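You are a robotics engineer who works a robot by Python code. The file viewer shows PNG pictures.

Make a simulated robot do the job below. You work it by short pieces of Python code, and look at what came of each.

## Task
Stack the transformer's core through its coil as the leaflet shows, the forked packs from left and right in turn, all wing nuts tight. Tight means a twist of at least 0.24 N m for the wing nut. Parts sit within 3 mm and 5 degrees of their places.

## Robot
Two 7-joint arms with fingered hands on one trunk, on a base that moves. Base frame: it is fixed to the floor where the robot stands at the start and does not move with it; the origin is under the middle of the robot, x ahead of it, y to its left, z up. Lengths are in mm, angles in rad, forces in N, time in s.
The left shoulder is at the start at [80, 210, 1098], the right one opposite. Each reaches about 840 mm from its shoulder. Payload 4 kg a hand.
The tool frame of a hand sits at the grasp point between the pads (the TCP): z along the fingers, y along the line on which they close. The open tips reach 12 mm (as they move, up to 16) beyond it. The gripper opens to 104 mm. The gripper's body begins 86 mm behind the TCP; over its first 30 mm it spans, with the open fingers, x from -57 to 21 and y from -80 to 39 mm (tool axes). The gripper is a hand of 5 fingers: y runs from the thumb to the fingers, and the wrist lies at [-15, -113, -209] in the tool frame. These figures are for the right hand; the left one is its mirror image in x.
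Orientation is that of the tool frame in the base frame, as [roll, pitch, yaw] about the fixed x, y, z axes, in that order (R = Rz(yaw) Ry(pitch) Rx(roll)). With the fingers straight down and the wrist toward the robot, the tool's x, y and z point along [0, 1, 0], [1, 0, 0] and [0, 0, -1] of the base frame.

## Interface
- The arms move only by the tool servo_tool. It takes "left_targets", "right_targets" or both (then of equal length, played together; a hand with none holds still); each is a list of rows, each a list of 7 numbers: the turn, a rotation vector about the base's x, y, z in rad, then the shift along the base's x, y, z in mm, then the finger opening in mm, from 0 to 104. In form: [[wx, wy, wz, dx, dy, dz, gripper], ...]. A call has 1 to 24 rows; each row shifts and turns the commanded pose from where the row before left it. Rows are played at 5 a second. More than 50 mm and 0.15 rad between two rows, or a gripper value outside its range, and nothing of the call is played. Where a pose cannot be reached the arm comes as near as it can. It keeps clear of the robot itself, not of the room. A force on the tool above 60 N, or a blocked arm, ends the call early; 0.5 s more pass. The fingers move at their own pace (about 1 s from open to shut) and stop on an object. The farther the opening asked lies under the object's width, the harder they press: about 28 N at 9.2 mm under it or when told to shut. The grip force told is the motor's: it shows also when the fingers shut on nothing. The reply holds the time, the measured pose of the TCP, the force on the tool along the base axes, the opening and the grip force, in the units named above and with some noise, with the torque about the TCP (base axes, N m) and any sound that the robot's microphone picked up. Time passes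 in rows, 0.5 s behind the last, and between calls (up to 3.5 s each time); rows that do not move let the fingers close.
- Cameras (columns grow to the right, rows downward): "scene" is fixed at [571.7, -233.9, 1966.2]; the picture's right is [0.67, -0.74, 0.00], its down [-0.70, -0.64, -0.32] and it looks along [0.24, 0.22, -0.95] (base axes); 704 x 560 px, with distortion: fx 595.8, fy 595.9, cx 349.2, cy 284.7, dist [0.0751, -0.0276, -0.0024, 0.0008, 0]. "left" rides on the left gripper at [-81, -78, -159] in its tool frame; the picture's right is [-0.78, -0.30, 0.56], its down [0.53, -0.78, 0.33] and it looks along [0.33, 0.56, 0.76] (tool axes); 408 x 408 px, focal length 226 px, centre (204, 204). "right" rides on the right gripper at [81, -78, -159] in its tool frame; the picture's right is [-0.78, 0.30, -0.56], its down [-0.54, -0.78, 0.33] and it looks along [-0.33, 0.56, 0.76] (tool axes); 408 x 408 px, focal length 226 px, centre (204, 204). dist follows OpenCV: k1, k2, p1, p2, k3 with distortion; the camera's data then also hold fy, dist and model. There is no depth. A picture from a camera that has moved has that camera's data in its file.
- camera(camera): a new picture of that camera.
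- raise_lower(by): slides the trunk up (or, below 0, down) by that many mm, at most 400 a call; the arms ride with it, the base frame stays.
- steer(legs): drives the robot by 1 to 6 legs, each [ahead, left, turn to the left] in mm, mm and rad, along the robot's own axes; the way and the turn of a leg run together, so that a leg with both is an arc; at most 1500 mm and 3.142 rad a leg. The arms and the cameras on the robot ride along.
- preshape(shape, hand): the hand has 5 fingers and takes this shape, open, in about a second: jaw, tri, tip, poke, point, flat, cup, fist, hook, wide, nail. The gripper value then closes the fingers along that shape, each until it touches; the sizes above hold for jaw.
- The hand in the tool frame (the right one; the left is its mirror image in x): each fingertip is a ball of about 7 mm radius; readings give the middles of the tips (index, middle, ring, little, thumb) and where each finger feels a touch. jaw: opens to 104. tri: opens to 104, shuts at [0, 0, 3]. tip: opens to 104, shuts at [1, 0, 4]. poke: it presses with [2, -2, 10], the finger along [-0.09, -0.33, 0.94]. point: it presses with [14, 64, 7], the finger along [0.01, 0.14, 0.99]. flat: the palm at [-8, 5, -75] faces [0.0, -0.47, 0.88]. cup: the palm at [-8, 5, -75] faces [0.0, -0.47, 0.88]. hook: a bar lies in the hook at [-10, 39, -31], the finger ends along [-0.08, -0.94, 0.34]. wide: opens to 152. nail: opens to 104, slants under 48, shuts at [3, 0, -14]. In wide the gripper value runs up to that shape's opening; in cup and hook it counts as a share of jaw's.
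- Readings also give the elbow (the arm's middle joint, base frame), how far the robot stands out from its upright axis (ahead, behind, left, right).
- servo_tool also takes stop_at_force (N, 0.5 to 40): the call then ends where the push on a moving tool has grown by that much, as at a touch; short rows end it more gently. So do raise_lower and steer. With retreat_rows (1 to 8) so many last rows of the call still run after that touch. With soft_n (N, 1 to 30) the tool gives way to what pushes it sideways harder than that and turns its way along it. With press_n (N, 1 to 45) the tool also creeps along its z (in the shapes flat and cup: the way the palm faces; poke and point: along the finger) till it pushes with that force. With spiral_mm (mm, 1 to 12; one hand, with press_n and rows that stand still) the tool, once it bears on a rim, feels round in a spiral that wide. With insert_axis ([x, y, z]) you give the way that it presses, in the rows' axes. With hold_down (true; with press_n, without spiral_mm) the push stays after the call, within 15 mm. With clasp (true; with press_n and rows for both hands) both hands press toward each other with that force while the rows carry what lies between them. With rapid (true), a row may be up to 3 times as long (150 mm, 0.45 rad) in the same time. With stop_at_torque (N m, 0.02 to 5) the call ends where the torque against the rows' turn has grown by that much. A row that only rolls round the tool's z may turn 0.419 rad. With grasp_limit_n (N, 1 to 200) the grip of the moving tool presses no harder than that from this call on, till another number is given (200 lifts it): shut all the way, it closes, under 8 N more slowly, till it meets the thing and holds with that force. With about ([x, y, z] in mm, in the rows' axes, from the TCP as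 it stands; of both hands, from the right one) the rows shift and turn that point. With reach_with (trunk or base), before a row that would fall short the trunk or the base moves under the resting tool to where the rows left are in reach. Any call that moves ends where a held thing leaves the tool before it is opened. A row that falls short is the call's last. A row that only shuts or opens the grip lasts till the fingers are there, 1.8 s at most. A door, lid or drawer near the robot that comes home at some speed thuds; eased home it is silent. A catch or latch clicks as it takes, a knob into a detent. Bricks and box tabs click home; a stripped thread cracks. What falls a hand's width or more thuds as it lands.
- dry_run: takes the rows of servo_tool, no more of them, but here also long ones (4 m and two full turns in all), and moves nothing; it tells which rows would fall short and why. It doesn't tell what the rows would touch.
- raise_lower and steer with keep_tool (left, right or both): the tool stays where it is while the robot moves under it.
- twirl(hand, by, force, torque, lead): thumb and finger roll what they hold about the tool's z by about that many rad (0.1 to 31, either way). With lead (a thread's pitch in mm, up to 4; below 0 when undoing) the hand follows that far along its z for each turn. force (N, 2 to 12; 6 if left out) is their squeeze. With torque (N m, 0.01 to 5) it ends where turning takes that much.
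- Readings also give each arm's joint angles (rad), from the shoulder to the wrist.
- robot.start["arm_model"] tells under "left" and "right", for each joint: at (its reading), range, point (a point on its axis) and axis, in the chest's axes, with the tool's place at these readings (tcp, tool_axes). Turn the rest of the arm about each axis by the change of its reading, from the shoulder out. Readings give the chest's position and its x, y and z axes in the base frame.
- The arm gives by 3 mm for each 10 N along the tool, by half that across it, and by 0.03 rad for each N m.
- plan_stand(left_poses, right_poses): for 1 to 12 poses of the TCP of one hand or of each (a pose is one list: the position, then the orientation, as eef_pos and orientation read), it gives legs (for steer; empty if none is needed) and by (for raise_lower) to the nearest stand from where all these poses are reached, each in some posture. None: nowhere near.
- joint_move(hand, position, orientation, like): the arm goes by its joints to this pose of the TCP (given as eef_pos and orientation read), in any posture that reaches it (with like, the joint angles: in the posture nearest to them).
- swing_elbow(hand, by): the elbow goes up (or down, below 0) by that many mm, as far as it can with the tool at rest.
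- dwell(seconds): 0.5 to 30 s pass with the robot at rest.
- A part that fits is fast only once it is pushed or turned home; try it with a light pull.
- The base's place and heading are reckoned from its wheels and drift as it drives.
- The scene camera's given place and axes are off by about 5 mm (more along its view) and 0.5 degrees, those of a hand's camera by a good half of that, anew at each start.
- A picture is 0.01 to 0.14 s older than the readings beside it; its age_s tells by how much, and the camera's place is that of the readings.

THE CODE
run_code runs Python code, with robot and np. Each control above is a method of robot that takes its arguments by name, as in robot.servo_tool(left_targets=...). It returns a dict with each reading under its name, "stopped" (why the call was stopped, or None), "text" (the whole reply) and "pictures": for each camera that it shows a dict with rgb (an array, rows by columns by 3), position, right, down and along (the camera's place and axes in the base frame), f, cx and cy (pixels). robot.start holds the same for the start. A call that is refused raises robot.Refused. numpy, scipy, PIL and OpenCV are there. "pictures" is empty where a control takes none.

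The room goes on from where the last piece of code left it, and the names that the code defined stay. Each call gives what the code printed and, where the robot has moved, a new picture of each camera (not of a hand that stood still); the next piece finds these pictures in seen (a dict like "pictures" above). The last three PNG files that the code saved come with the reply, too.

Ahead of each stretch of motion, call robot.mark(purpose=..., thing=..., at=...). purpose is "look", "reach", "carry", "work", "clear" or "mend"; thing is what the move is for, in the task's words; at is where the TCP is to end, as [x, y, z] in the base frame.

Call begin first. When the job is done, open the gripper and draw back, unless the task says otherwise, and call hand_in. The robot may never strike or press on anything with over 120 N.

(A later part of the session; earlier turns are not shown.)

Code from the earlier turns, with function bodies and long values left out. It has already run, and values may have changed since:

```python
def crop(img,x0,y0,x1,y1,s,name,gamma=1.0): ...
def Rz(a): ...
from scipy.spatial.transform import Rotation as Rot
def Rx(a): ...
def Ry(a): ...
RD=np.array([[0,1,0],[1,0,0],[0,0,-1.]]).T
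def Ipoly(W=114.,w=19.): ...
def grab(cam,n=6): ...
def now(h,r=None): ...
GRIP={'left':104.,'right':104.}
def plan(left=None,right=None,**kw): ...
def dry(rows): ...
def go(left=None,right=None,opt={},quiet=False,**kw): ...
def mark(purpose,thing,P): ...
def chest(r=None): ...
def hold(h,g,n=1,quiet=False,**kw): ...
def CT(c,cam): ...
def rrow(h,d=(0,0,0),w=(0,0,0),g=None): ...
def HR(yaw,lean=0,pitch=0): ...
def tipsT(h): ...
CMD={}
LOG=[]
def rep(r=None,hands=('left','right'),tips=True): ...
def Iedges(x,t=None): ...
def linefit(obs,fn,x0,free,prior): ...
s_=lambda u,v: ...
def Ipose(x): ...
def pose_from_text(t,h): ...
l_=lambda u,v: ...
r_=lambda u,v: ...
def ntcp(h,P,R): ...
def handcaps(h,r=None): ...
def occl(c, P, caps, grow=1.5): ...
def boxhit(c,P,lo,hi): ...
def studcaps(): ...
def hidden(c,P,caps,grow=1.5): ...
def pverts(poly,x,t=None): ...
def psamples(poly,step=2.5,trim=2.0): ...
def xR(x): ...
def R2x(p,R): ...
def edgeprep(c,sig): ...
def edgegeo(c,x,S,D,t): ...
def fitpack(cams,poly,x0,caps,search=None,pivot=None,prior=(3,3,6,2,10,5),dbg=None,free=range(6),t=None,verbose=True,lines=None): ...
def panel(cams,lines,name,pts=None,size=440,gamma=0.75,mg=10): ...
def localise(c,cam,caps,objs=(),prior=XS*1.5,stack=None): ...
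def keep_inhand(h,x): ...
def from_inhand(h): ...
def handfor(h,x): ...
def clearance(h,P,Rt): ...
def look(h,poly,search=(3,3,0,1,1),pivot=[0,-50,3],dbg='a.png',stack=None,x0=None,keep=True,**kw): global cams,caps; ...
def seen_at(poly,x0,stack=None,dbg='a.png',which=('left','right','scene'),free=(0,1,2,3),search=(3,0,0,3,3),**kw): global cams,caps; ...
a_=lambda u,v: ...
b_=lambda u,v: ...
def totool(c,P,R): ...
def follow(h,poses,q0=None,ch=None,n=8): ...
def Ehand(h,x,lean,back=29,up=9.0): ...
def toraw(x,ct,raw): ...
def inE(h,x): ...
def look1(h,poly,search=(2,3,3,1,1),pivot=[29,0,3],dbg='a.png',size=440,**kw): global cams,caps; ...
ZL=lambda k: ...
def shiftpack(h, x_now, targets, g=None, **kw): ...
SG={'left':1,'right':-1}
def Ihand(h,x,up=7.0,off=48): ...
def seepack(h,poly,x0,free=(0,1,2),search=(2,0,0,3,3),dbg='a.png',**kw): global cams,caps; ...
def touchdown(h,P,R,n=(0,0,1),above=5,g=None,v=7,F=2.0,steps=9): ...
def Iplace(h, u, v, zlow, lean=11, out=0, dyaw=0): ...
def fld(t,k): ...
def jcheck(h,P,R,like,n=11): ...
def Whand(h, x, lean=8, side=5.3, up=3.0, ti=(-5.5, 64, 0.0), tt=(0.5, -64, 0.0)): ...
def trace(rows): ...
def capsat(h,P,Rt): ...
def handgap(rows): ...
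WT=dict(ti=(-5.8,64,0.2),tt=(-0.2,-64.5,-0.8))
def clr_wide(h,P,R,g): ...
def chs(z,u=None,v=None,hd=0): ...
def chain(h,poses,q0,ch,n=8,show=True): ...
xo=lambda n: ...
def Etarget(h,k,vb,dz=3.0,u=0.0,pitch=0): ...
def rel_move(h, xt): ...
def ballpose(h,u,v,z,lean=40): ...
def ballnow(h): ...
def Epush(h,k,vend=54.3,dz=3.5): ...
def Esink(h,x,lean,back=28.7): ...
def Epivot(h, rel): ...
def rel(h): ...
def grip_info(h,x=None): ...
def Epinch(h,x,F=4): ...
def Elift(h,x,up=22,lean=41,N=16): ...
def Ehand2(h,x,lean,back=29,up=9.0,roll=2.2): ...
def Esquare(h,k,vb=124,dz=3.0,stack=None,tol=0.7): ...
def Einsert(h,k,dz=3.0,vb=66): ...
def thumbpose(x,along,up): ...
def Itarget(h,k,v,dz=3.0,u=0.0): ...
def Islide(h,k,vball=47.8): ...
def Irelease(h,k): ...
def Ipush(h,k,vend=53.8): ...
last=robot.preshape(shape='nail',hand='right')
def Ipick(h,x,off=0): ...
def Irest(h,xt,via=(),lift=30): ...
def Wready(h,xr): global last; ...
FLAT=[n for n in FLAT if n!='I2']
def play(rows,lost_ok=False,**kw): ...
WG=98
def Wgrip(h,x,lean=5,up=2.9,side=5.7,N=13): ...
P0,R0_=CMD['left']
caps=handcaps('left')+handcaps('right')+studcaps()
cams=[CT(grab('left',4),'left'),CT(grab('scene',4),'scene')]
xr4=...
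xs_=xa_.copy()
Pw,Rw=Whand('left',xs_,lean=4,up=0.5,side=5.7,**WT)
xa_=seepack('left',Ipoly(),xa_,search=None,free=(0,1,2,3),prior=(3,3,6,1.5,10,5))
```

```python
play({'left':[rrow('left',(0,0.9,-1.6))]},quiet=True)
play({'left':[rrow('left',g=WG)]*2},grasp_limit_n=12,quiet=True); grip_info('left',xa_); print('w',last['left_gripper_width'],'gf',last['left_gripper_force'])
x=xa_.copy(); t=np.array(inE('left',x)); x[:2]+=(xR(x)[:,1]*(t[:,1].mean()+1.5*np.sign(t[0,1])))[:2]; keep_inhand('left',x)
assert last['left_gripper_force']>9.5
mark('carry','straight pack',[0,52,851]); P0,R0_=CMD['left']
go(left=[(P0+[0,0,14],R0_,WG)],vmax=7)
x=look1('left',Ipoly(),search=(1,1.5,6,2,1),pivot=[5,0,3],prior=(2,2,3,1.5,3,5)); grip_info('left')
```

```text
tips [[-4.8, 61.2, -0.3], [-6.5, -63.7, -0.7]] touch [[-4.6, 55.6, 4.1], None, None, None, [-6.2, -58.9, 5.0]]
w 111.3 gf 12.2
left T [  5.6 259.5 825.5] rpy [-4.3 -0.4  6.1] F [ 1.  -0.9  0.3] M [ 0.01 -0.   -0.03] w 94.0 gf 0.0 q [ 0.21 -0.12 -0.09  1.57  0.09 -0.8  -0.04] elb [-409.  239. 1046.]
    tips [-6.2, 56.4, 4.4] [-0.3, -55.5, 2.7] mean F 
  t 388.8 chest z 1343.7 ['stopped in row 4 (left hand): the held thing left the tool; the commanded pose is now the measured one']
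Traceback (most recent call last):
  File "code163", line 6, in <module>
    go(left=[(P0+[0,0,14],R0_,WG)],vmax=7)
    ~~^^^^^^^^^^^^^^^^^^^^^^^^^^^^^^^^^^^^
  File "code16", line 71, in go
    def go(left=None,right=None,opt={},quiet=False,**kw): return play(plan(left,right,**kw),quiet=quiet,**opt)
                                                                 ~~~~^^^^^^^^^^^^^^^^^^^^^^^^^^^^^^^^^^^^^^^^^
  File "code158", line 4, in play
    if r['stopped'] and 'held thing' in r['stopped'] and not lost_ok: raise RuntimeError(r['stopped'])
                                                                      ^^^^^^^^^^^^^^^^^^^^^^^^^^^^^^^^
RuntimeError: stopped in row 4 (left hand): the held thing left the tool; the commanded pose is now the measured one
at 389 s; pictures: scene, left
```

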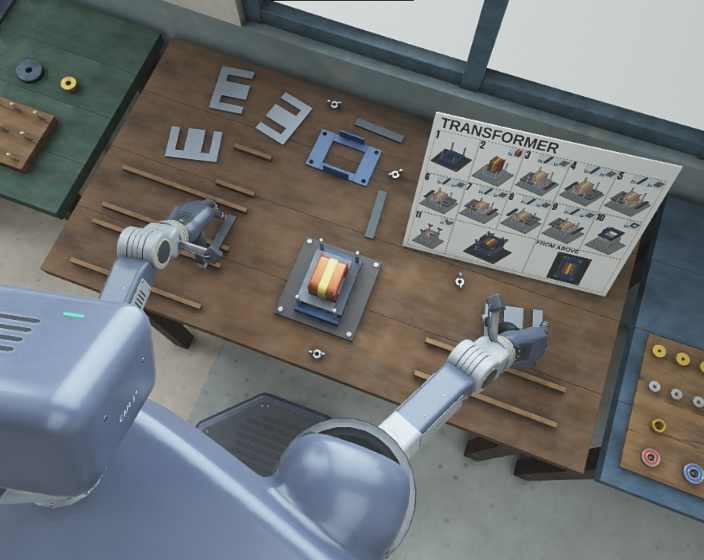

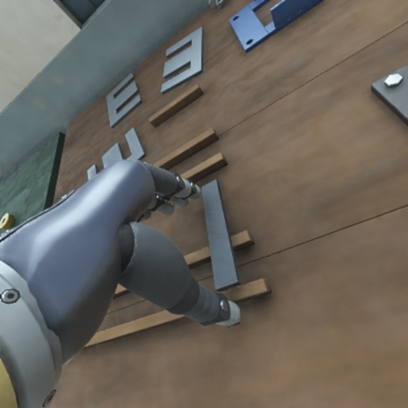

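```python
caps=handcaps('left')+handcaps('right')+studcaps(); cams=[CT(grab('left',4),'left'),CT(grab('scene',4),'scene')]
best=None
xr5=fitpack(cams,Ipoly(),np.array([24,243,-95,811,-9,0]),caps,search=(6,4.5,0,8,6),pivot=[0,0,0],free=range(6),dbg='a.png',prior=(4,4,6,3,10,5)); grip_info('left',xr5)
print(pverts(Ipoly(),xr5,6)[0].round(1))
for i,(rows,kw,t) in list(enumerate(LOG))[150:]:
    for h in rows:
        tp=eval(fld(t,h+'_fingertips'))
        print(i,h[0],fld(t,'clock'),len(rows[h]),rows[h][-1][6],{k[:9]:v for k,v in kw.items()},'w',fld(t,h+'_gripper_width'),'gf',fld(t,h+'_gripper_force'),'F',fld(t,h+'_ft_force'),tp[0],tp[1],tp[4],[l[:70] for l in t.split('\n') if 'touch' in l or 'stopped' in l or 'sound' in l])
print(LOG[143][2])
```

```text
fit [ 21.09 248.89 -88.89 813.43 -12.23  -0.9 ] n [93, 55] rms 0.14 sd [0.7 0.8 0.5 1.6 0.7 1.3]
tips [[-9.2, 38.7, 17.3], [-5.4, -70.8, -6.1]] touch []
[[-33.5 257.6 831.2]
 [-33.2 238.6 831.5]
 [ 78.2 240.4 807.4]
 [ 77.9 259.4 807.1]]
150 l 369.8 9 124.0 {'grasp_lim': 30} w 124.0 gf 0.0 F [-0.3, -0.4, 0.0] [-5.9, 68.1, -2.7] [10.8, 68.9, -2.1] [0.2, -69.1, -3.6] []
151 l 371.8 5 121.0 {'stop_at_f': 4, 'grasp_lim': 30} w 122.1 gf 0.1 F [-0.4, -0.1, 0.2] [-5.3, 68.3, -2.4] [10.4, 67.8, -2.5] [0.6, -67.8, -3.2] []
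152 l 372.8 1 121.0 {} w 122.8 gf 0.1 F [-0.4, 0.0, 0.3] [-6.2, 67.2, -2.4] [10.4, 67.8, -2.5] [0.1, -68.5, -3.4] []
153 l 374.0 2 98.0 {'grasp_lim': 13} w 109.2 gf 13.0 F [-1.3, -1.2, 4.3] [-5.7, 63.3, 0.9] [11.2, 60.1, 2.2] [0.1, -61.7, 1.1] ['left_touch: [[-5.3, 59.1, 0.2], -, -, -, [-0.3, -54.6, -1.6]]']
154 l 375.2 4 98.0 {} w 96.0 gf 0.0 F [-0.9, -0.6, -0.4] [-6.5, 56.0, 3.2] [10.6, 56.1, 3.1] [-0.2, -57.8, 2.0] ['stopped in row 4 (left hand): the held thing left the tool; the comman']
155 l 378.9 5 126.0 {'grasp_lim': 30} w 120.8 gf 0.0 F [0.1, 0.5, 0.6] [-5.4, 68.0, -1.3] [10.4, 70.0, -2.4] [-0.9, -69.9, -4.0] []
156 l 383.4 6 123.0 {'stop_at_f': 3.5} w 118.3 gf 0.0 F [-0.8, 0.2, 0.3] [-5.4, 68.0, -1.3] [11.7, 68.7, -1.9] [-0.3, -69.6, -3.0] []
157 l 386.1 1 123.0 {} w 118.3 gf 0.1 F [0.3, 0.0, 0.1] [-5.4, 68.0, -1.3] [11.7, 68.7, -1.9] [-0.3, -69.6, -3.0] []
158 l 387.4 2 98.0 {'grasp_lim': 12} w 111.3 gf 12.2 F [0.2, 0.1, 1.0] [-6.8, 63.7, 1.7] [11.5, 59.0, 2.5] [0.1, -61.0, 0.5] ['left_touch: [[-7.1, 58.1, -2.7], -, -, -, [-0.8, -56.2, -5.1]]']
159 l 388.8 4 98.0 {} w 94.0 gf 0.0 F [1.3, -0.5, 0.3] [-6.2, 56.4, 4.4] [11.1, 55.4, 3.2] [-0.3, -55.5, 2.7] ['stopped in row 4 (left hand): the held thing left the tool; the comman']
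clock: 336.3
left_eef_pos: [723.3, 286.9, 815.5]
left_orientation: [3.136, 0.088, 2.076]
left_ft_force: [0.2, -0.7, 1.7]
left_mean force: [-0.58, -0.23, 0.91]
left_moment: [-0.04, 0.07, -0.04]
left_gripper_width: 106.8
left_gripper_force: 5.4
left_shape: wide
left_fingertips: [[-6.3, 65.4, 0.4], [10.6, 58.3, 3.5], [26.9, 58.0, -0.1], [43.8, 56.0, -17.5], [0.1, -59.6, 0.1]]
left_touch: [[-6.4, 59.8, -3.6], -, -, -, [-1.1, -54.6, -4.3]]
left_joint angles: [0.267, -0.192, -0.126, 1.592, 0.096, -0.75, -0.051]
left_elbow: [347.2, 109.4, 1050.8]
right_eef_pos: [1021.2, -272.5, 833.1]
right_orientation: [-3.118, -0.612, 0.603]
right_ft_force: [0.0, 0.0, -0.1]
right_mean force: [-0.16, -0.1, -0.09]
right_moment: [0.02, -0.02, 0.03]
right_gripper_width: 95.1
right_gripper_force: 0.1
right_shape: nail
right_fingertips: [[0.7, 57.1, 2.8], [-8.4, -4.6, -46.8], [-24.7, -7.7, -55.8], [-35.9, -7.2, -60.6], [-0.4, -58.0, 1.1]]
right_joint angles: [0.56, 0.017, -0.089, 1.33, -0.298, -0.534, 1.276]
right_elbow: [551.7, -232.5, 1040.7]
left joints allow a turn about the tool's z of: [3.142, -2.967]
trunk travel left (down, up): [-717.0, 123.0]
robot x, y, heading: [415.4, -68.7, 0.383]
stands out: [512.0, 270.0, 289.0, 480.0]
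chest position: [415.9, -68.8, 1344.3]
chest axes: [[0.9274, 0.3741, -0.0011], [-0.3741, 0.9274, 0.0003], [0.0012, 0.0001, 1.0]]
at 391 s; pictures: a.png
```

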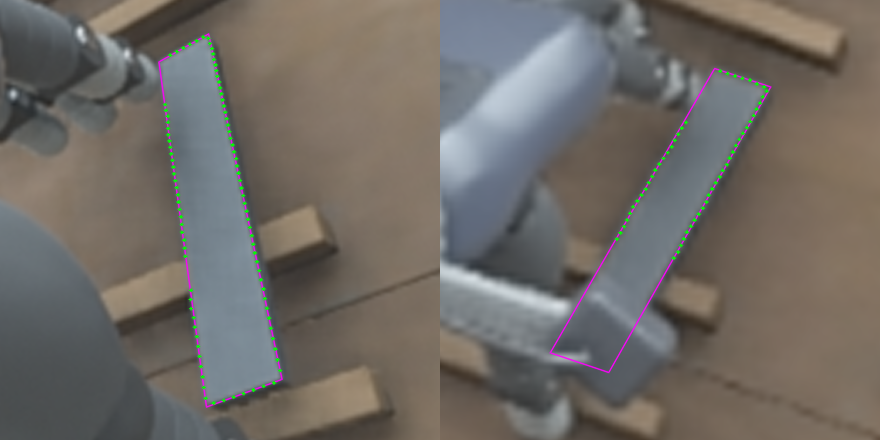

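```python
xr5b=xr5.copy(); R_=xR(xr5)@Rz(np.pi); xr5b=R2x(np.array([xr5[0],xr5[1],xr5[3]]),R_); print(xr5b)
P5,R5_=Ihand('right',xr5b,off=0); print(P5,np.degrees(Rot.from_matrix(R5_@RD.T).as_euler('xyz')))
chain('right',[now('right'),([20,-200,915],HR(-15,10)),([10,50,935],HR(60)),(P5+[0,0,30],R5_),(P5,R5_),([0,100,910],HR(90)),([0,12,882],HR(90)),([-46,12,882],HR(90)),([-46,40,838],HR(90,-7))],last['right_joint angles'],chest())
sv=dict(last)
for k in (4,5,6,7):
    for lean,out in ((0,0),(4,3),(7,4),(11,4)):
        R=Rx(np.radians(-out*0))@Ry(np.radians(-out))@HR(90,0); R=Rx(np.radians(-lean))@R
        r=np.array([-46.3,38.5,ZL(k)+1.5]); P=r-R@np.array([2.4,-0.5,-7.0])
        last=dict(sv); last['right_fingertips']=[[4,13.5,-13],[-9.5,-3,-47.5],[-25,-7,-56],[-36.4,-9,-62],[3,-15.5,-14]]
        print(k,lean,out,clearance('right',P,R))
last=sv
```

```text
[ 21.09422239 248.88613092  91.11348801 813.43378198  12.23230604   0.90045595]
[ 21.84320081 249.27751796 805.58866583] [12.23230604  0.90045595 91.11348801]
   [  52. -374.  833.] [ 0.56 -0.   -0.09  1.37 -0.31 -0.55  1.28] err 0 mg 1.15 elb [-370. -166. 1040.]
   [  20 -200  915] [ 0.36 -0.06 -0.17  1.83  0.09 -1.1   0.12] err 0 mg 0.73 elb [-388. -165. 1042.]
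   [ 10  50 935] [ 0.03  0.28 -0.48  1.59  0.47 -1.29 -0.58] err 0 mg 0.72 elb [-286. -186. 1046.]
   [ 22. 249. 836.] [-0.62  1.04 -0.41  0.03  1.17 -0.95 -1.29] err 16 mg 0.0 elb [-143.  -37. 1172.]
   [ 22. 249. 806.] [-0.62  0.99 -0.38  0.03  1.16 -0.89 -1.33] err 31 mg 0.0 elb [-150.  -41. 1161.]
   [  0 100 910] [-0.02  0.48 -0.59  1.29  0.79 -1.33 -1.01] err 8 mg 0.0 elb [-227. -183. 1065.]
   [  0  12 882] [ 0.2   0.36 -0.54  1.33  0.79 -1.42 -1.26] err 0 mg 0.58 elb [-265. -203. 1052.]
   [-46  12 882] [ 0.25  0.2  -0.56  1.5   0.71 -1.46 -1.26] err 0 mg 0.55 elb [-312. -196. 1042.]
   [-46  40 838] [ 0.2   0.12 -0.6   1.43  0.65 -1.21 -1.34] err 0 mg 0.58 elb [-333. -190. 1040.]
4 0 0 {'coil': (-6.6, 1), 'stud': (8.9, 4)}
4 4 3 {'coil': (-4.2, 1), 'stud': (9.0, 0)}
4 7 4 {'coil': (-3.3, 1), 'stud': (8.6, 0)}
4 11 4 {'coil': (-3.3, 1), 'stud': (8.2, 0)}
5 0 0 {'coil': (-5.7, 1), 'stud': (8.9, 4)}
5 4 3 {'coil': (-3.8, 1), 'stud': (9.0, 0)}
5 7 4 {'coil': (-3.1, 1), 'stud': (8.6, 0)}
5 11 4 {'coil': (-3.0, 1), 'stud': (8.2, 0)}
6 0 0 {'coil': (-5.1, 1), 'stud': (8.9, 4)}
6 4 3 {'coil': (-3.3, 1), 'stud': (9.0, 0)}
6 7 4 {'coil': (-2.8, 1), 'stud': (8.6, 0)}
6 11 4 {'coil': (-2.6, 1), 'stud': (8.2, 0)}
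7 0 0 {'coil': (-4.5, 1), 'stud': (8.9, 4)}
7 4 3 {'coil': (-2.9, 1), 'stud': (9.0, 0)}
7 7 4 {'coil': (-2.5, 1), 'stud': (8.6, 0)}
7 11 4 {'coil': (-2.3, 0), 'stud': (8.2, 0)}
at 391 s; pictures: none, as the robot has not moved
```

```python
P5,R5_=Ihand('left',xr5,off=0); print(P5,np.degrees(Rot.from_matrix(R5_@RD.T).as_euler('xyz'))); n5=xR(xr5)[:,2]
chain('left',[now('left'),(P5+n5*55,R5_),(P5,R5_),([0,120,910],HR(-90)),([0,10,882],HR(-90))],last['left_joint angles'],chest())
P0,R0_=CMD['left']; mark('mend','straight pack',P5)
go(left=[(P0+[0,0,32],R0_,96),(P5+n5*58,R5_,96)],vmax=25,wmax=0.14,rnd=12,quiet=True,opt=dict(lost_ok=True,grasp_limit_n=30)); print(last['stopped'])
last=robot.preshape(shape='nail',hand='left'); GRIP['left']=104
go(left=[(P5+n5*42,R5_,29),(P5+n5*18,R5_,29)],vmax=9,quiet=True)
xr6=seepack('left',Ipoly(),xr5,search=(2,0,0,3,3),free=(0,1,2)); print(inE('left',xr6))
```

```text
[ 21.86263122 248.27783026 805.6043811 ] [-12.23230604  -0.90045595 -88.88651199]
   [  6. 259. 826.] [ 0.22 -0.12 -0.07  1.58  0.12 -0.8  -0.07] err 0 mg 0.98 elb [-409.  233. 1047.]
   [ 33. 249. 859.] [ 0.3   0.63 -0.07  0.78  0.65 -1.75 -1.73] err 0 mg 0.26 elb [-200.  293. 1088.]
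   [ 22. 248. 806.] [ 0.3   0.62 -0.07  0.61  0.64 -1.61 -1.83] err 0 mg 0.27 elb [-201.  293. 1087.]
   [  0 120 910] [ 0.06  0.32 -0.12  1.42  0.69 -1.66 -1.43] err 0 mg 0.33 elb [-277.  252. 1051.]
   [  0  10 882] [-0.17  0.37 -0.21  1.27  0.69 -1.39 -1.24] err 0 mg 0.38 elb [-263.  233. 1055.]
None
fit [ 23.15 249.81 -89.49 813.43 -12.22  -1.11] n [56] rms 0.26 sd [0.3 0.2 0.3]
  diff [ 2.1  0.9 -0.6  0.   0.  -0.2]
[[18.6, -2.8, 27.3], [-16.7, -2.4, 28.7]]
at 398 s; pictures: scene, left, a.png
```

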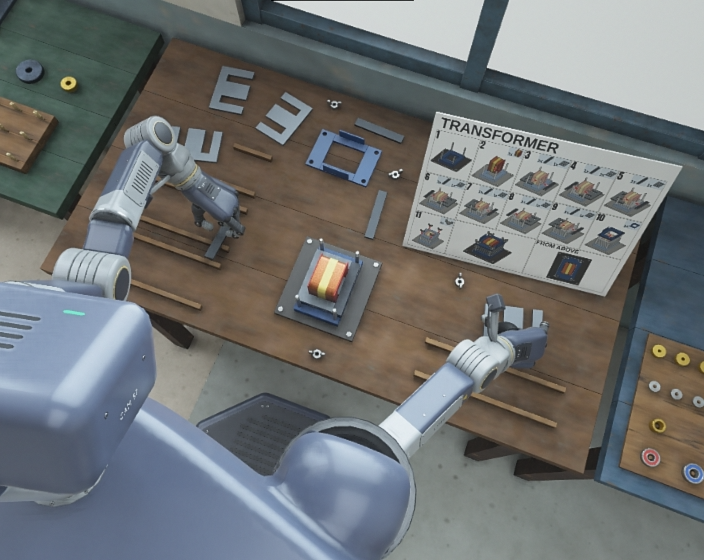

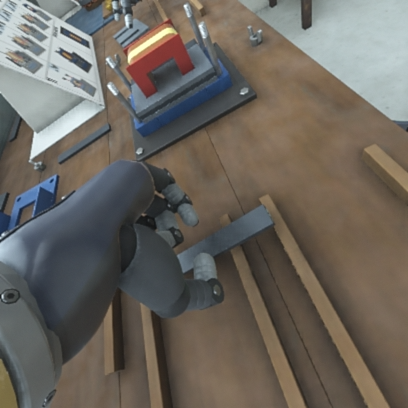

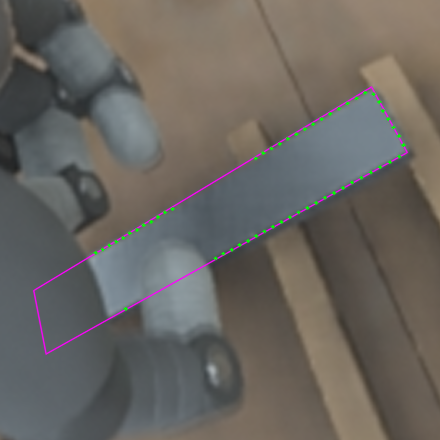

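```python
def offset(h,stack=None):
    # true minus read position of the hand, from the hand camera's view of the fixture and flat packs
    caps=handcaps('left')+handcaps('right')+studcaps(); g=grab(h,4); c0=CT(g,h); c1=localise(g,h,caps,FLAT,stack=stack)
    A0=np.c_[c0['right'],c0['down'],c0['along']]; A1=np.c_[c1['right'],c1['down'],c1['along']]; P=now(h)[0]
    return c1['position']+A1@A0.T@(P-c0['position'])-P,c1
o,c1=offset('left',18); print('offset',o.round(1))
xt_=fitpack([c1],Ipoly(),xr5,caps,free=(0,1,2),dbg='a.png')
xr7=xt_.copy(); xr7[[0,1,3]]-=o; print(xr7.round(1),inE('left',xr7))
P5,R5_=Ihand('left',xr7,up=8.0,off=-1.0)
go(left=[(P5+n5*9,R5_,29),(P5,R5_,29)],vmax=5,rnd=3,quiet=True,opt=dict(stop_at_force=2.5)); print(last['stopped']); grip_info('left',xr7)
```

```text
loc left [-0.86 -0.1   0.56 -0.24 -0.02  0.06] [193, 56, 8] 1 cost 8.0
offset [-0.7 -0.8  0.9]
fit [ 22.4  248.59 -89.63 813.43 -12.23  -0.9 ] n [53] rms 0.17 sd [0.3 0.1 0.2]
[ 23.1 249.4 -89.6 812.5 -12.2  -0.9] [[18.0, -2.9, 28.3], [-17.3, -2.5, 29.6]]
None
tips [[22.1, 3.0, 9.4], [-23.1, 1.7, 9.8]] touch []
at 402 s; pictures: scene, left, a.png
```

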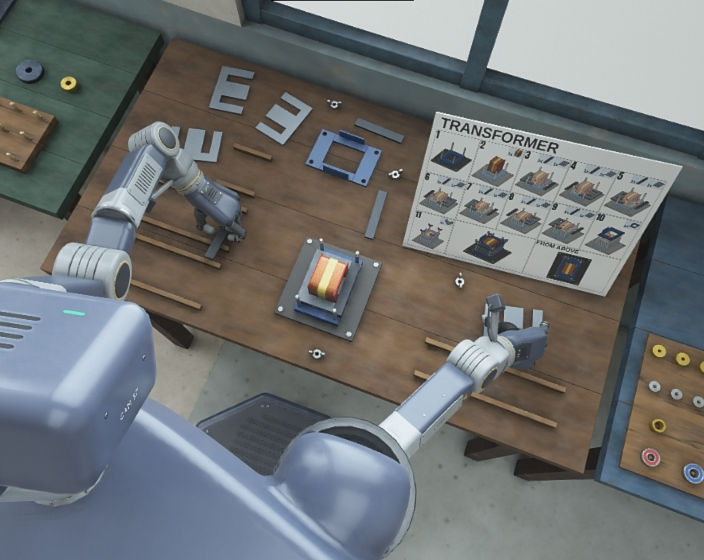

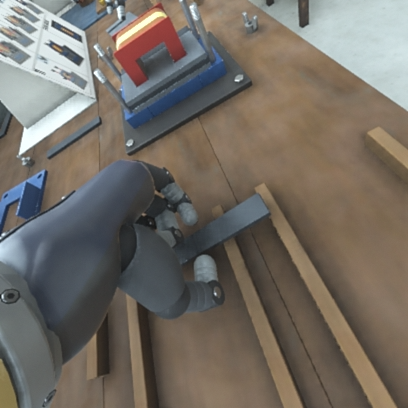

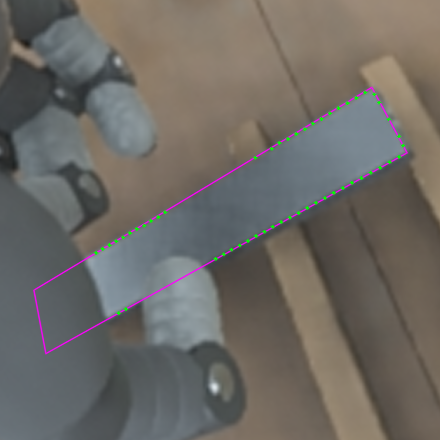

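```python
o,c1=offset('left',18); xr7=xt_.copy(); xr7[[0,1,3]]-=o; t=np.array(inE('left',xr7)); print(o.round(1),t)
d=xR(xr7)@[-t[:,0].mean(),0.5-t[:,1].mean(),8.0-t[:,2].mean()]
play({'left':[rrow('left',d)]},quiet=True)
hold('left',0,n=1,grasp_limit_n=6,quiet=True); grip_info('left',xr7); keep_inhand('left',xr7)
hold('left',0,n=1,grasp_limit_n=12,quiet=True); grip_info('left',xr7)
mark('carry','straight pack',[0,10,882]); P0,R0_=CMD['left']
go(left=[(P0+[0,0,24],Ry(np.radians(-7))@R0_,0)],vmax=8,wmax=0.05)
x=look1('left',Ipoly(),search=(3,3,3,1,1),pivot=[0,0,3],prior=(1.5,1.5,4,1,5,3)); grip_info('left')
```

```text
loc left [-0.95 -0.68  0.74 -0.1  -0.01 -0.05] [102, 55, 8] 1 cost 5.8
[-1.  -1.   0.9] [[ 22.3   2.8   9.3]
 [-22.9   1.5   9.8]]
tips [[14.9, -1.6, 6.0], [-14.8, -1.1, 6.8]] touch [[10.2, 0.9, 0.8], None, None, None, [-9.1, 1.1, 1.9]]
tips [[14.8, -2.9, 6.6], [-15.3, -2.1, 7.1]] touch [[9.4, 1.2, 0.1], None, None, None, [-9.1, 1.7, 1.6]]
  track err left [0.4 1.  0.5] [ 0.21 -0.23 -0.05]
left T [ 23.2 249.5 829.2] rpy [ -5.1  -0.9 -89.6] F [-0.6  0.1 -0.4] M [-0.02 -0.   -0.01] w 12.1 gf 11.9 q [ 0.32  0.51 -0.1   0.87  0.67 -1.63 -1.83] elb [-233.  293. 1070.]
    tips [-3.9, 13.4, -12.9] [-3.2, -16.5, -13.7] mean F 
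  t 408.6 chest z 1344.7 ['left_touch: [[0.2, 7.7, -8.0], -, -, -, [-1.3, -11.0, -8.3]]']
fit [ 21.5  252.62 -90.86 837.04  -5.67   2.51] n [44] rms 0.13 sd [1.2 0.6 1.9 0.9 3.3 1.2]
  was [ 22.3 250.9 -89.8 837.2  -5.   -0.7]
tips [[16.1, -1.3, 6.2], [-13.8, -1.1, 5.1]] touch [[10.6, 2.7, 1.0], None, None, None, [-8.0, 0.9, 0.1]]
at 409 s; pictures: scene, left, a.png
```

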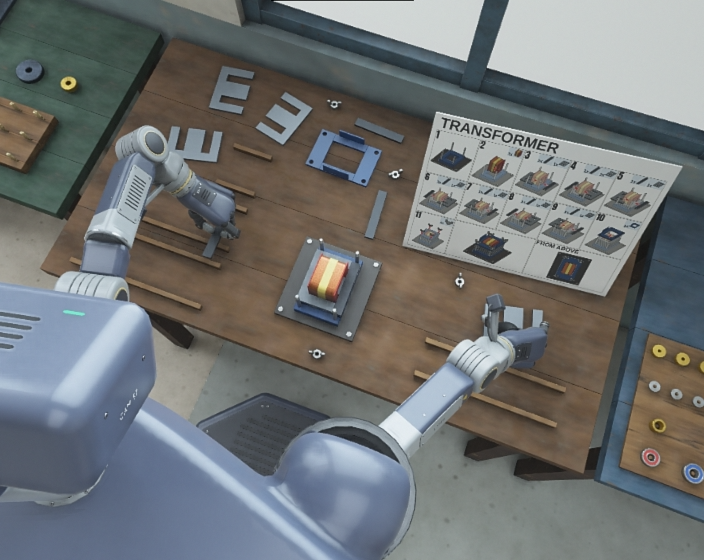

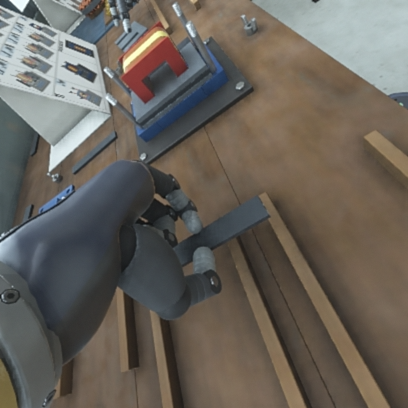

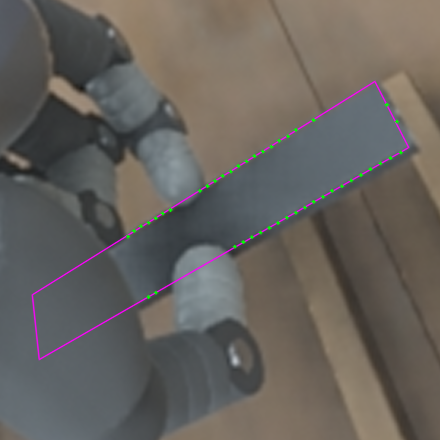

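```python
def Icoil(h,v,via=(),u=0.0,yaw=None):
    x=from_inhand(h); y=yaw if yaw is not None else (90. if np.sin(np.radians(x[2]))>0 else -90.)
    xt=np.array([u,v,y,887.8,0,0]); Pt,Rt_=handfor(h,xt); mark('carry','straight pack',Pt)
    go(**{h:[(np.array(p,float),R,0) for p,R in via]+[(Pt+[0,0,20],Rt_,0),(Pt+[0,0,5],Rt_,0)]},vmax=26,wmax=0.12,rnd=25,quiet=True)
    x=look(h,Ipoly(),search=(2,1.5,1.5,1,1),pivot=[0,0,3],stack=STK)
    d=np.clip(np.array([u-x[0],v-x[1]]),-2.5,2.5)*0.8; dy=np.clip(y-x[2],-3,3)
    play({h:[rrow(h,(d[0]/2,d[1]/2,-1.0),(0,0,dy/2))]*2+[rrow(h,(0,0,-1.2))]*6},stop_at_force=2.4,quiet=True); print(last['stopped'],from_inhand(h).round(1))
    xr=from_inhand(h); assert xr[3]<890.5
    hold(h,28,quiet=True); xr[4:]=0; xr[3]=887.8; return xr
STK=18
x[5]=0; keep_inhand('left',x); P0,R0_=CMD['left']
xr=Icoil('left',10,via=[(P0+[-5,-40,66],HR(-90)),([0,90,905],HR(-90))])
```

```text
loc left [-0.88  0.88 -0.16 -0.05  0.15  0.07] [162, 6] 3 cost 8.9
 loc right [-0.59  2.51  0.37  0.13  0.06  0.02] [134] 0 cost 7.1
fit [  1.55   6.96 -92.17 887.98  -0.18   0.1 ] n [52, 35] rms 0.32 sd [0.5 0.6 0.9 1.1 1.8 1.2]
  was [  1.2   9.8 -90.2 892.4  -0.3   0.5]
stopped in row 5 (left hand): the force on the tool changed by as much as was asked; the commanded pose now lies on the row's line, as far along as the tool got [ -1.7  10.2 -89.8 886.4   0.2  -0.1]
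at 418 s; pictures: scene, left, a.png
```

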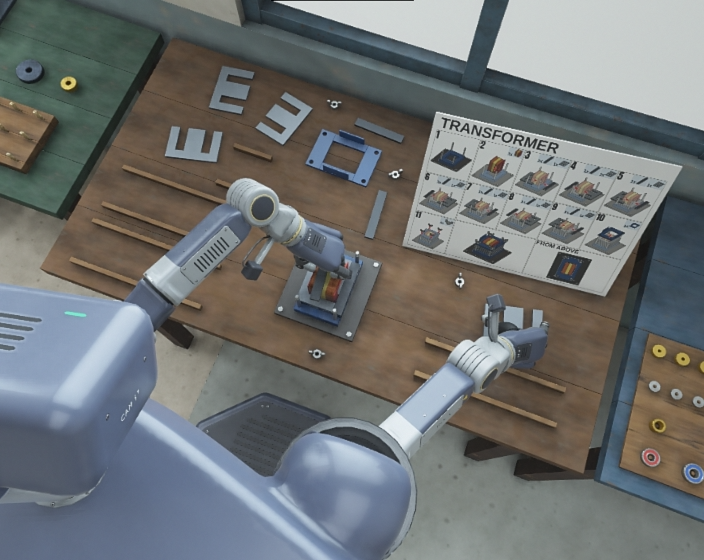

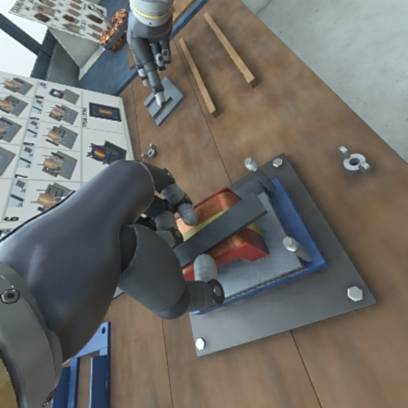

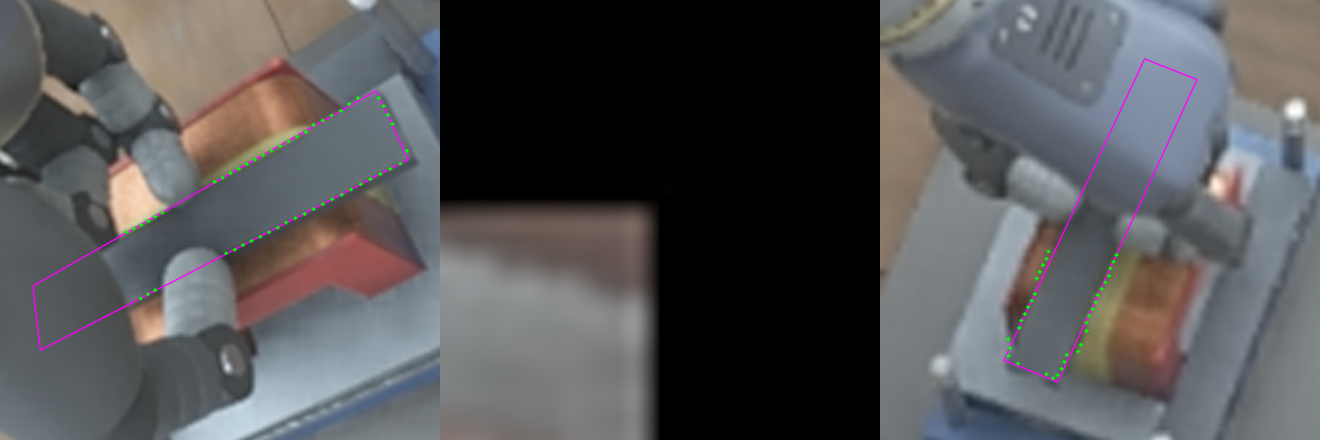

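```python
xr=seen_at(Ipoly(),xr,stack=STK,free=(0,1,2),search=(3,0,0,3,3),which=('left','scene'))
def flipI(x,yaw):
    x=np.array(x,float); 
    if np.cos(np.radians(x[2]-yaw))<0: x=R2x(x[[0,1,3]],xR(x)@Rz(np.pi))
    return x
xI=flipI(xr,90); PI,RI_=Ihand('right',xI,up=7.5,off=46.3); print(PI)
PL,RL=CMD['left']; PR,RR=CMD['right']
wl=[(PL+[0,0,30],RL,30),([-15,110,935],HR(-70),30),(np.array([-40,205,950.]),HR(-52),30)]
wr=[(PR+[0,10,35],RR,90),([10,-230,915],HR(-10,8),50),(PI+[0,-60,50],HR(70),28),(PI+[0,0,22],RI_,28)]
rows=plan(left=wl,right=wr,vmax=42,wmax=0.14); print(handgap(rows)); print([np.round(p-PL,1).tolist() for p,R in trace(rows)['left'][:4]])
print([min(v[0] for v in clearance('right',p,R).values()) for p,R in trace(rows)['right']]); dry(rows)
```

```text
loc left [-0.78  0.83  0.6  -0.15  0.05 -0.01] [158, 18] 3 cost 6.6
fit [ -0.55   9.99 -83.42 887.8    0.     0.  ] n [56, 48] rms 0.26 sd [0.4 0.1 0.3]
[-44.21759822   5.45572724 880.8       ]
[226. 223. 213. 207. 201. 197. 194. 192. 190. 189. 189. 192. 197. 192. 174. 154. 136. 119. 104.  92.  84.  79.  79.  81.  82.]
[[0.0, 0.0, 4.0], [0.0, 0.0, 11.9], [-0.1, 0.6, 21.8], [-0.9, 6.0, 29.9]]
[99, 99, 99, 99, 99, 99, 99, 99, 99, 99, 99, 99, 99, 99, 81.1, 64.6, 52.7, 37.5, 30.7, 29.9, 26.4, 19.8, 16.0, 15.4, 17.3]
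25 rows; dry: every row is in reach
left fingertips at the last pose, as now bent (base frame): [[740.0, 219.0, 964.0], [724.0, 241.0, 997.0], [729.0, 256.0, 1006.0], [734.0, 267.0, 1012.0], [702.0, 240.0, 965.0]]
right fingertips at the last pose, as now bent (base frame): [[763.0, 93.0, 900.0], [801.0, 44.0, 950.0], [816.0, 49.0, 958.0], [826.0, 54.0, 964.0], [819.0, -8.0, 902.0]]
at 422 s; pictures: scene, a.png
```

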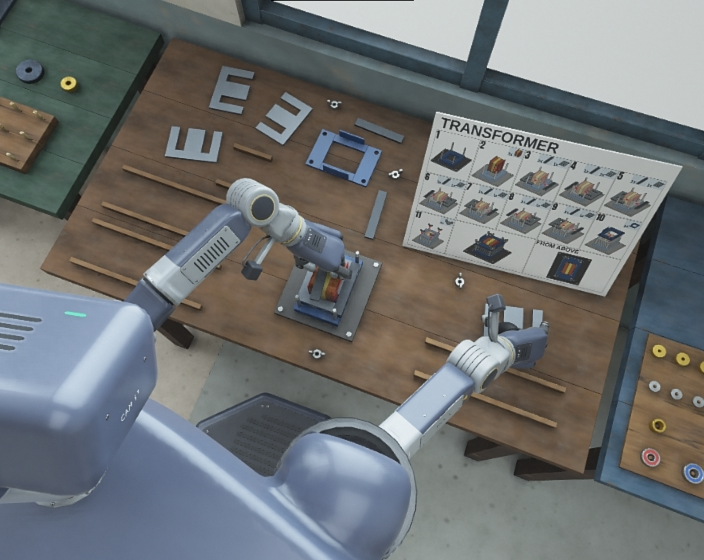

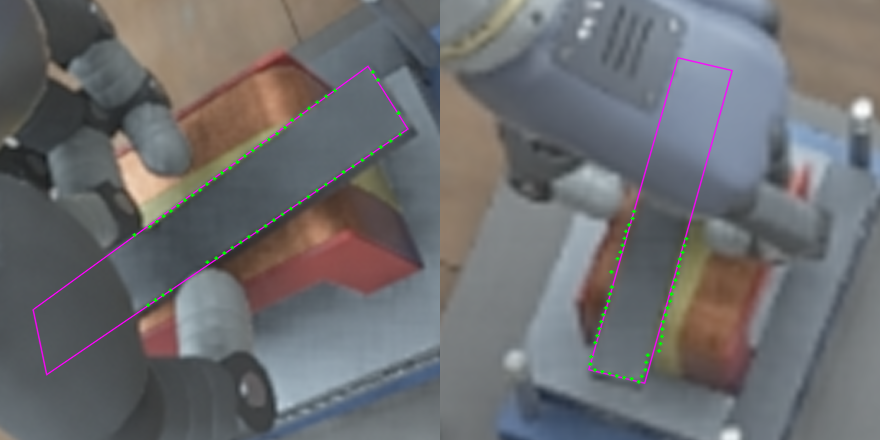

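```python
mark('reach','straight pack',PI)
play(rows)
xI=seen_at(Ipoly(),xI,stack=STK,free=(0,1,2,3),search=(2,0,0,2,2))
o,c1=offset('right',STK); print('offset',o.round(1))
xIr=xI.copy(); xIr[[0,1,3]]-=o; print(inE('right',xIr))
```

```text
track err left [ 0.2 -0.6 -1.4] [-0.31 -0.18 -0.01]
  track err right [-1.4 -0.7 -1.4] [0.09 0.18 0.66]
  track err left [ 2.4  0.8 -1.9] [ 0.08  0.22 -0.35]
  track err right [-0.3 -0.7 -0.8] [-0.36  0.11  0.36]
left T [-37.5 205.7 947.9] rpy [ -0.1   0.1 -52.4] F [-0.  -0.1  0.2] M [-0.01  0.   -0.01] w 29.9 gf 0.0 q [ 0.19  0.03  0.01  1.87  0.57 -1.58 -1.02] elb [-368.  247. 1041.]
    tips [-2.0, 22.5, -13.7] [-2.5, -22.7, -14.8] mean F 
right T [-44.7   4.7 901.8] rpy [ 0.2  0.4 97. ] F [ 0.1 -0.   0.3] M [ 0.02 -0.01  0.01] w 27.4 gf 0.0 q [ 0.09  0.24 -0.34  1.49  0.72 -1.61 -1.38] elb [-303. -183. 1047.]
    tips [1.7, 21.1, -14.1] [1.4, -22.5, -14.4] mean F 
  t 427.6 chest z 1343.4 []
 loc left [-1.18 -0.81  1.   -0.09  0.07  0.04] [178, 7, 77, 39] 3 cost 12.7
 loc right [ 0.27 -0.26  0.28 -0.01 -0.08  0.01] [86, 36] 3 cost 2.1
fit [ -1.15  10.44  96.62 887.71   0.     0.  ] n [71, 32, 17] rms 0.25 sd [0.3 0.2 0.3 0.2]
 loc right [ 0.27 -0.27  0.26 -0.   -0.09  0.01] [86, 36] 3 cost 2.2
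offset [ 0.5 -0.3  0.4]
[[20.1, 45.3, 28.4], [-23.4, 44.7, 29.0]]
at 428 s; pictures: scene, right, left, a.png
```

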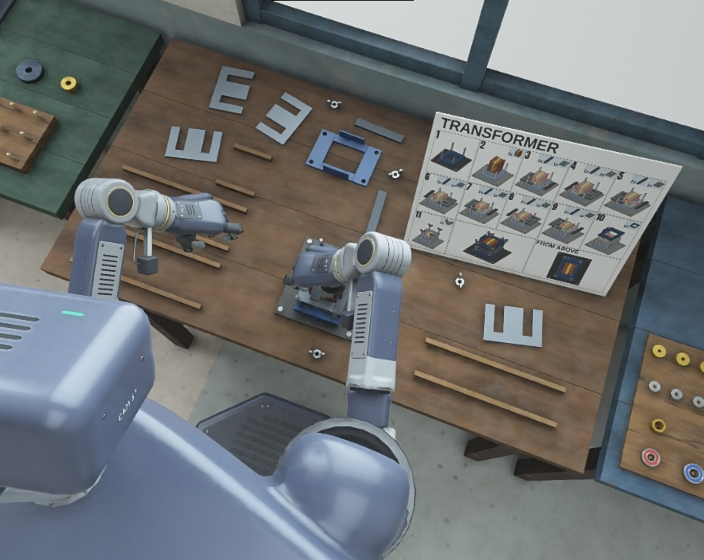

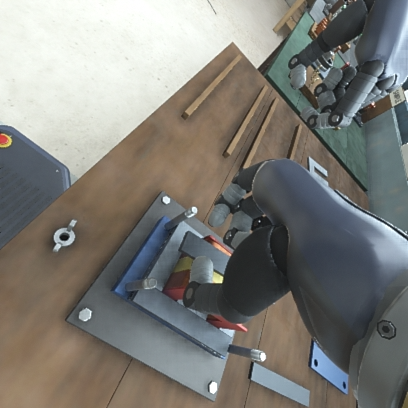

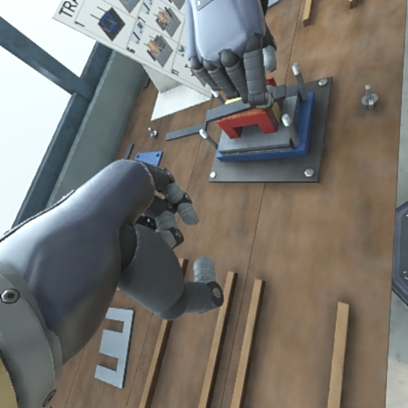

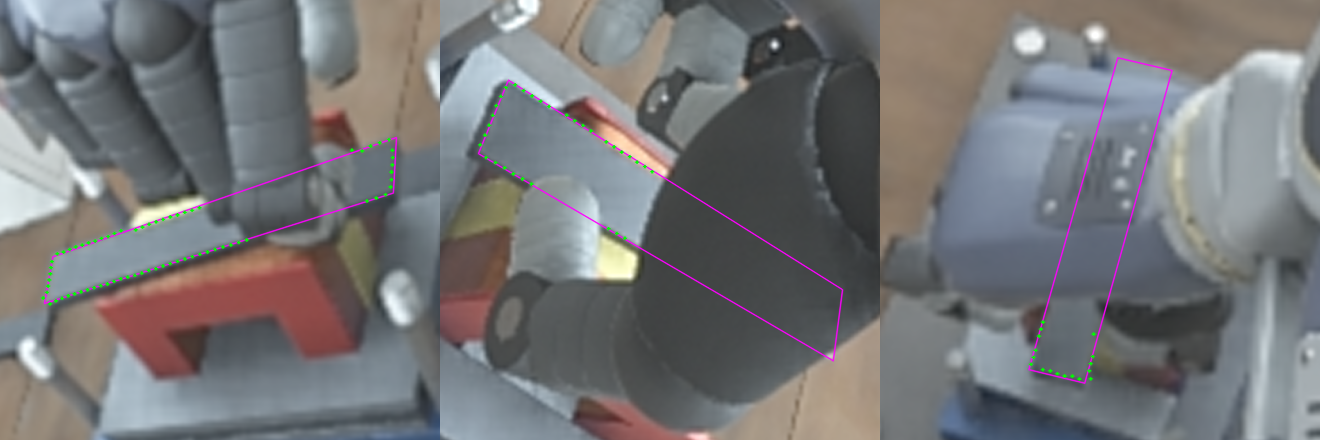

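```python
def Iend(h,xI,along=45.6,up=7.3):
    s=SG[h]; o,c1=offset(h,STK); x=xI.copy(); x[[0,1,3]]-=o; P,R=Ihand(h,x,up=up,off=along)
    t=np.array(inE(h,x)); Pn,Rn=now(h); P=P+(CMD[h][0]-Pn)*0.4
    go(**{h:[(P+[0,0,8],R,27),(P,R,27)]},vmax=6,rnd=3,quiet=True,opt=dict(stop_at_force=2.5)); print(last['stopped'],last.get(h+'_touch'))
    o,c1=offset(h,STK); x=xI.copy(); x[[0,1,3]]-=o; t=np.array(inE(h,x)); print('offset',o.round(1),t.tolist())
    d=xR(x)@[-t[:,0].mean(),-s*along-t[:,1].mean(),up-t[:,2].mean()]
    if np.abs(d).max()>0.7:
        play({h:[rrow(h,d*0.8)]},quiet=True); o,c1=offset(h,STK); x=xI.copy(); x[[0,1,3]]-=o; print('offset',o.round(1),inE(h,x))
    return x
xIr=Iend('right',xI)
```

```text
loc right [ 0.26 -0.27  0.26 -0.   -0.09  0.01] [86, 36] 3 cost 2.1
None None
 loc right [ 0.3   0.47 -0.34  0.04 -0.04 -0.03] [17, 70, 36] 3 cost 5.8
offset [ 0.5  0.5 -0.2] [[22.1, 46.2, 7.5], [-21.5, 45.6, 8.1]]
at 429 s; pictures: scene, right
```

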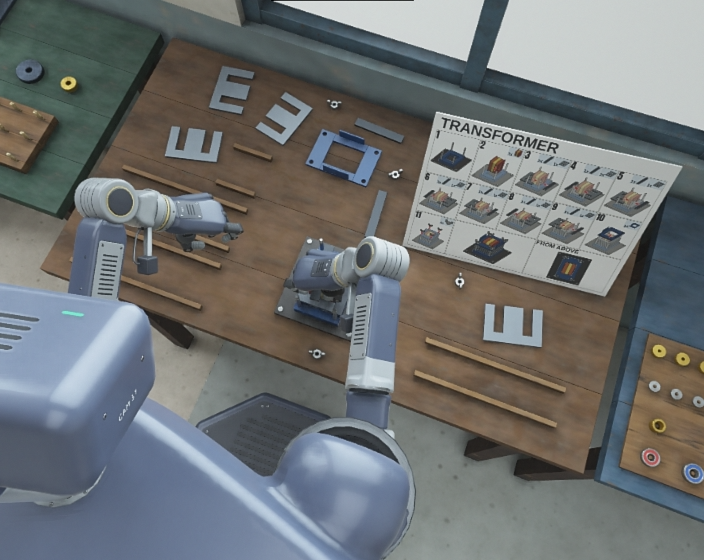

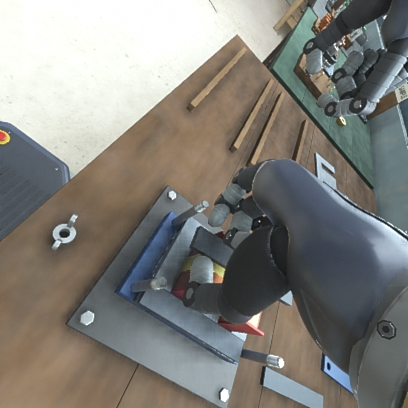

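```python
hold('right',0,n=1,grasp_limit_n=6,quiet=True); grip_info('right',xIr)
hold('right',0,n=2,grasp_limit_n=21,quiet=True); grip_info('right',xIr); print(last['right_gripper_force'])
x=look('right',Ipoly(),x0=xI,search=(3,3,1.5,1,1),pivot=[0,46,3],stack=STK); grip_info('right')
mark('carry','straight pack',[-44,38,838]); P0,R0_=CMD['right']; piv=np.array([2.4,-0.5,-8]); Pp_=P0+R0_@piv; R1=Ry(np.radians(-5))@Rz(np.radians(-3))@R0_
go(right=[(Pp_+[0,0,14]-R1@piv,R1,0)],vmax=4,wmax=0.03)
x=look('right',Ipoly(),search=(3,13.5,1.5,1,1),pivot=[0,46,3],stack=STK); grip_info('right')
```

```text
tips [[12.3, 48.8, 7.7], [-16.8, 47.4, 7.7]] touch [[7.7, 46.1, 1.2], None, None, None, [-11.3, 46.2, 2.7]]
tips [[12.3, 47.8, 6.9], [-16.6, 47.1, 8.1]] touch [[7.7, 44.4, 2.3], None, None, None, [-10.6, 44.5, 3.3]]
15.0
 loc left [-1.41 -0.28  0.82 -0.07  0.03  0.08] [180, 5, 71, 39] 3 cost 10.2
 loc right [ 0.24 -0.41 -0.03 -0.03 -0.08 -0.04] [35, 72, 36] 3 cost 4.4
fit [ -1.51  10.    96.24 888.31  -0.23   1.15] n [45, 15, 6] rms 0.24 sd [0.3 0.4 0.5 0.4 0.4 1.2]
  was [ -1.1  10.4  96.6 887.7   0.    0. ]
tips [[11.7, 47.9, 7.0], [-17.2, 47.0, 7.6]] touch [[7.2, 44.6, 2.3], None, None, None, [-11.1, 44.6, 2.9]]
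  track err right [ 1.3  0.7 -0.8] [0.19 0.05 0.24]
right T [-43.8   4.6 894.9] rpy [-4.8  0.4 94.1] F [ 0.6 -0.6 -1.9] M [-0.05  0.02 -0.01] w 10.9 gf 21.0 q [ 0.1   0.16 -0.33  1.56  0.67 -1.51 -1.4 ] elb [-327. -179. 1044.]
    tips [6.4, 13.0, -13.4] [2.8, -16.3, -13.9] mean F 
  t 433.0 chest z 1343.4 ['right_touch: [[2.2, 8.1, -6.5], -, -, -, [2.3, -10.4, -7.6]]']
 loc left [-1.43 -0.27  0.68 -0.06  0.02  0.08] [180, 4, 82, 39] 3 cost 9.7
 loc right [-0.58 -0.27  0.46  0.08 -0.09 -0.06] [12, 89, 37] 3 cost 6.0
fit [ -2.12  12.45  97.5  896.66   5.91  -1.18] n [52, 4, 14] rms 0.25 sd [0.7 0.4 0.6 0.4 0.6 1.4]
  was [  0.2   8.9  93.3 905.3  -5.2   1.2]
tips [[11.4, 49.9, 5.6], [-18.0, 48.2, 7.4]] touch [[6.1, 44.8, -0.3], None, None, None, [-12.4, 46.2, 1.2]]
at 433 s; pictures: scene, right, a.png
```

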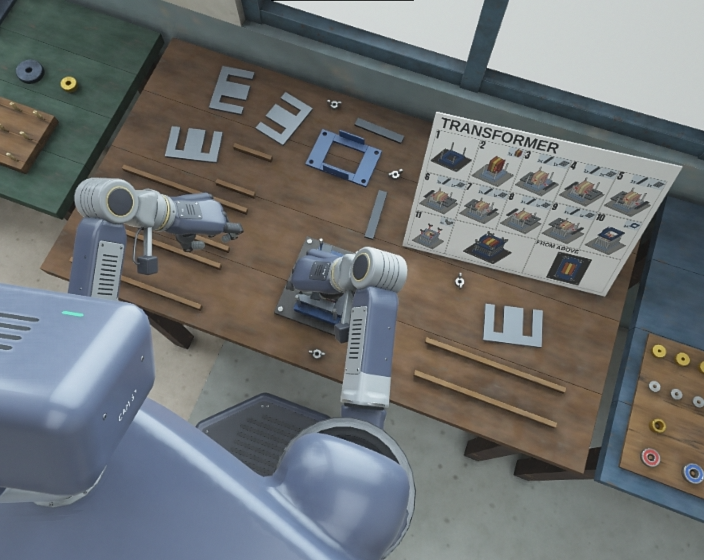

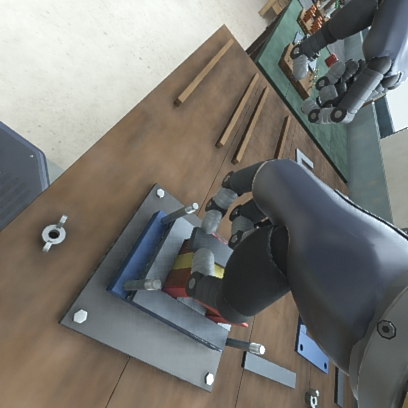

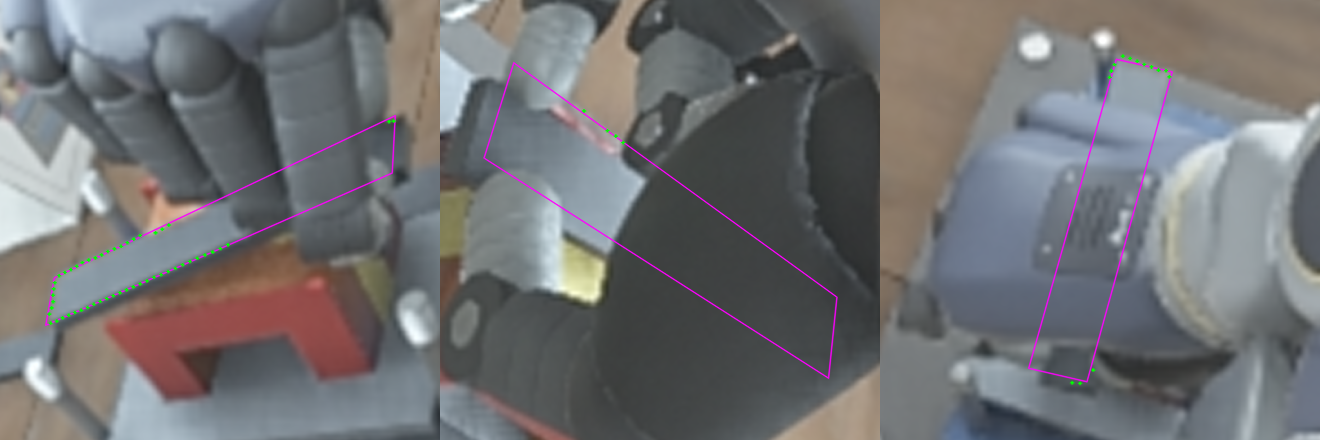

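```python
caps0=caps
capsS=[((a[0],a[1]*0.75),(b[0],b[1]*0.75)) for a,b in caps]
x=fitpack(cams,Ipoly(),x,capsS,search=(5,4.5,3,2,2),pivot=[0,-57,6],dbg='a.png',prior=(4,4,8,4,10,5)); grip_info('right',x)
crop(cams[1]['rgb'],170,190,250,300,8,'b.png',0.6)
```

```text
fit [ -3.25  11.01  99.49 895.51   3.94  -1.55] n [56, 20, 19] rms 0.27 sd [0.3 0.3 0.3 0.3 0.3 1.1]
tips [[14.4, 48.0, 8.5], [-15.0, 47.3, 10.3]] touch [[8.9, 43.3, 2.4], None, None, None, [-9.5, 45.3, 4.0]]
at 433 s; pictures: a.png, b.png
```

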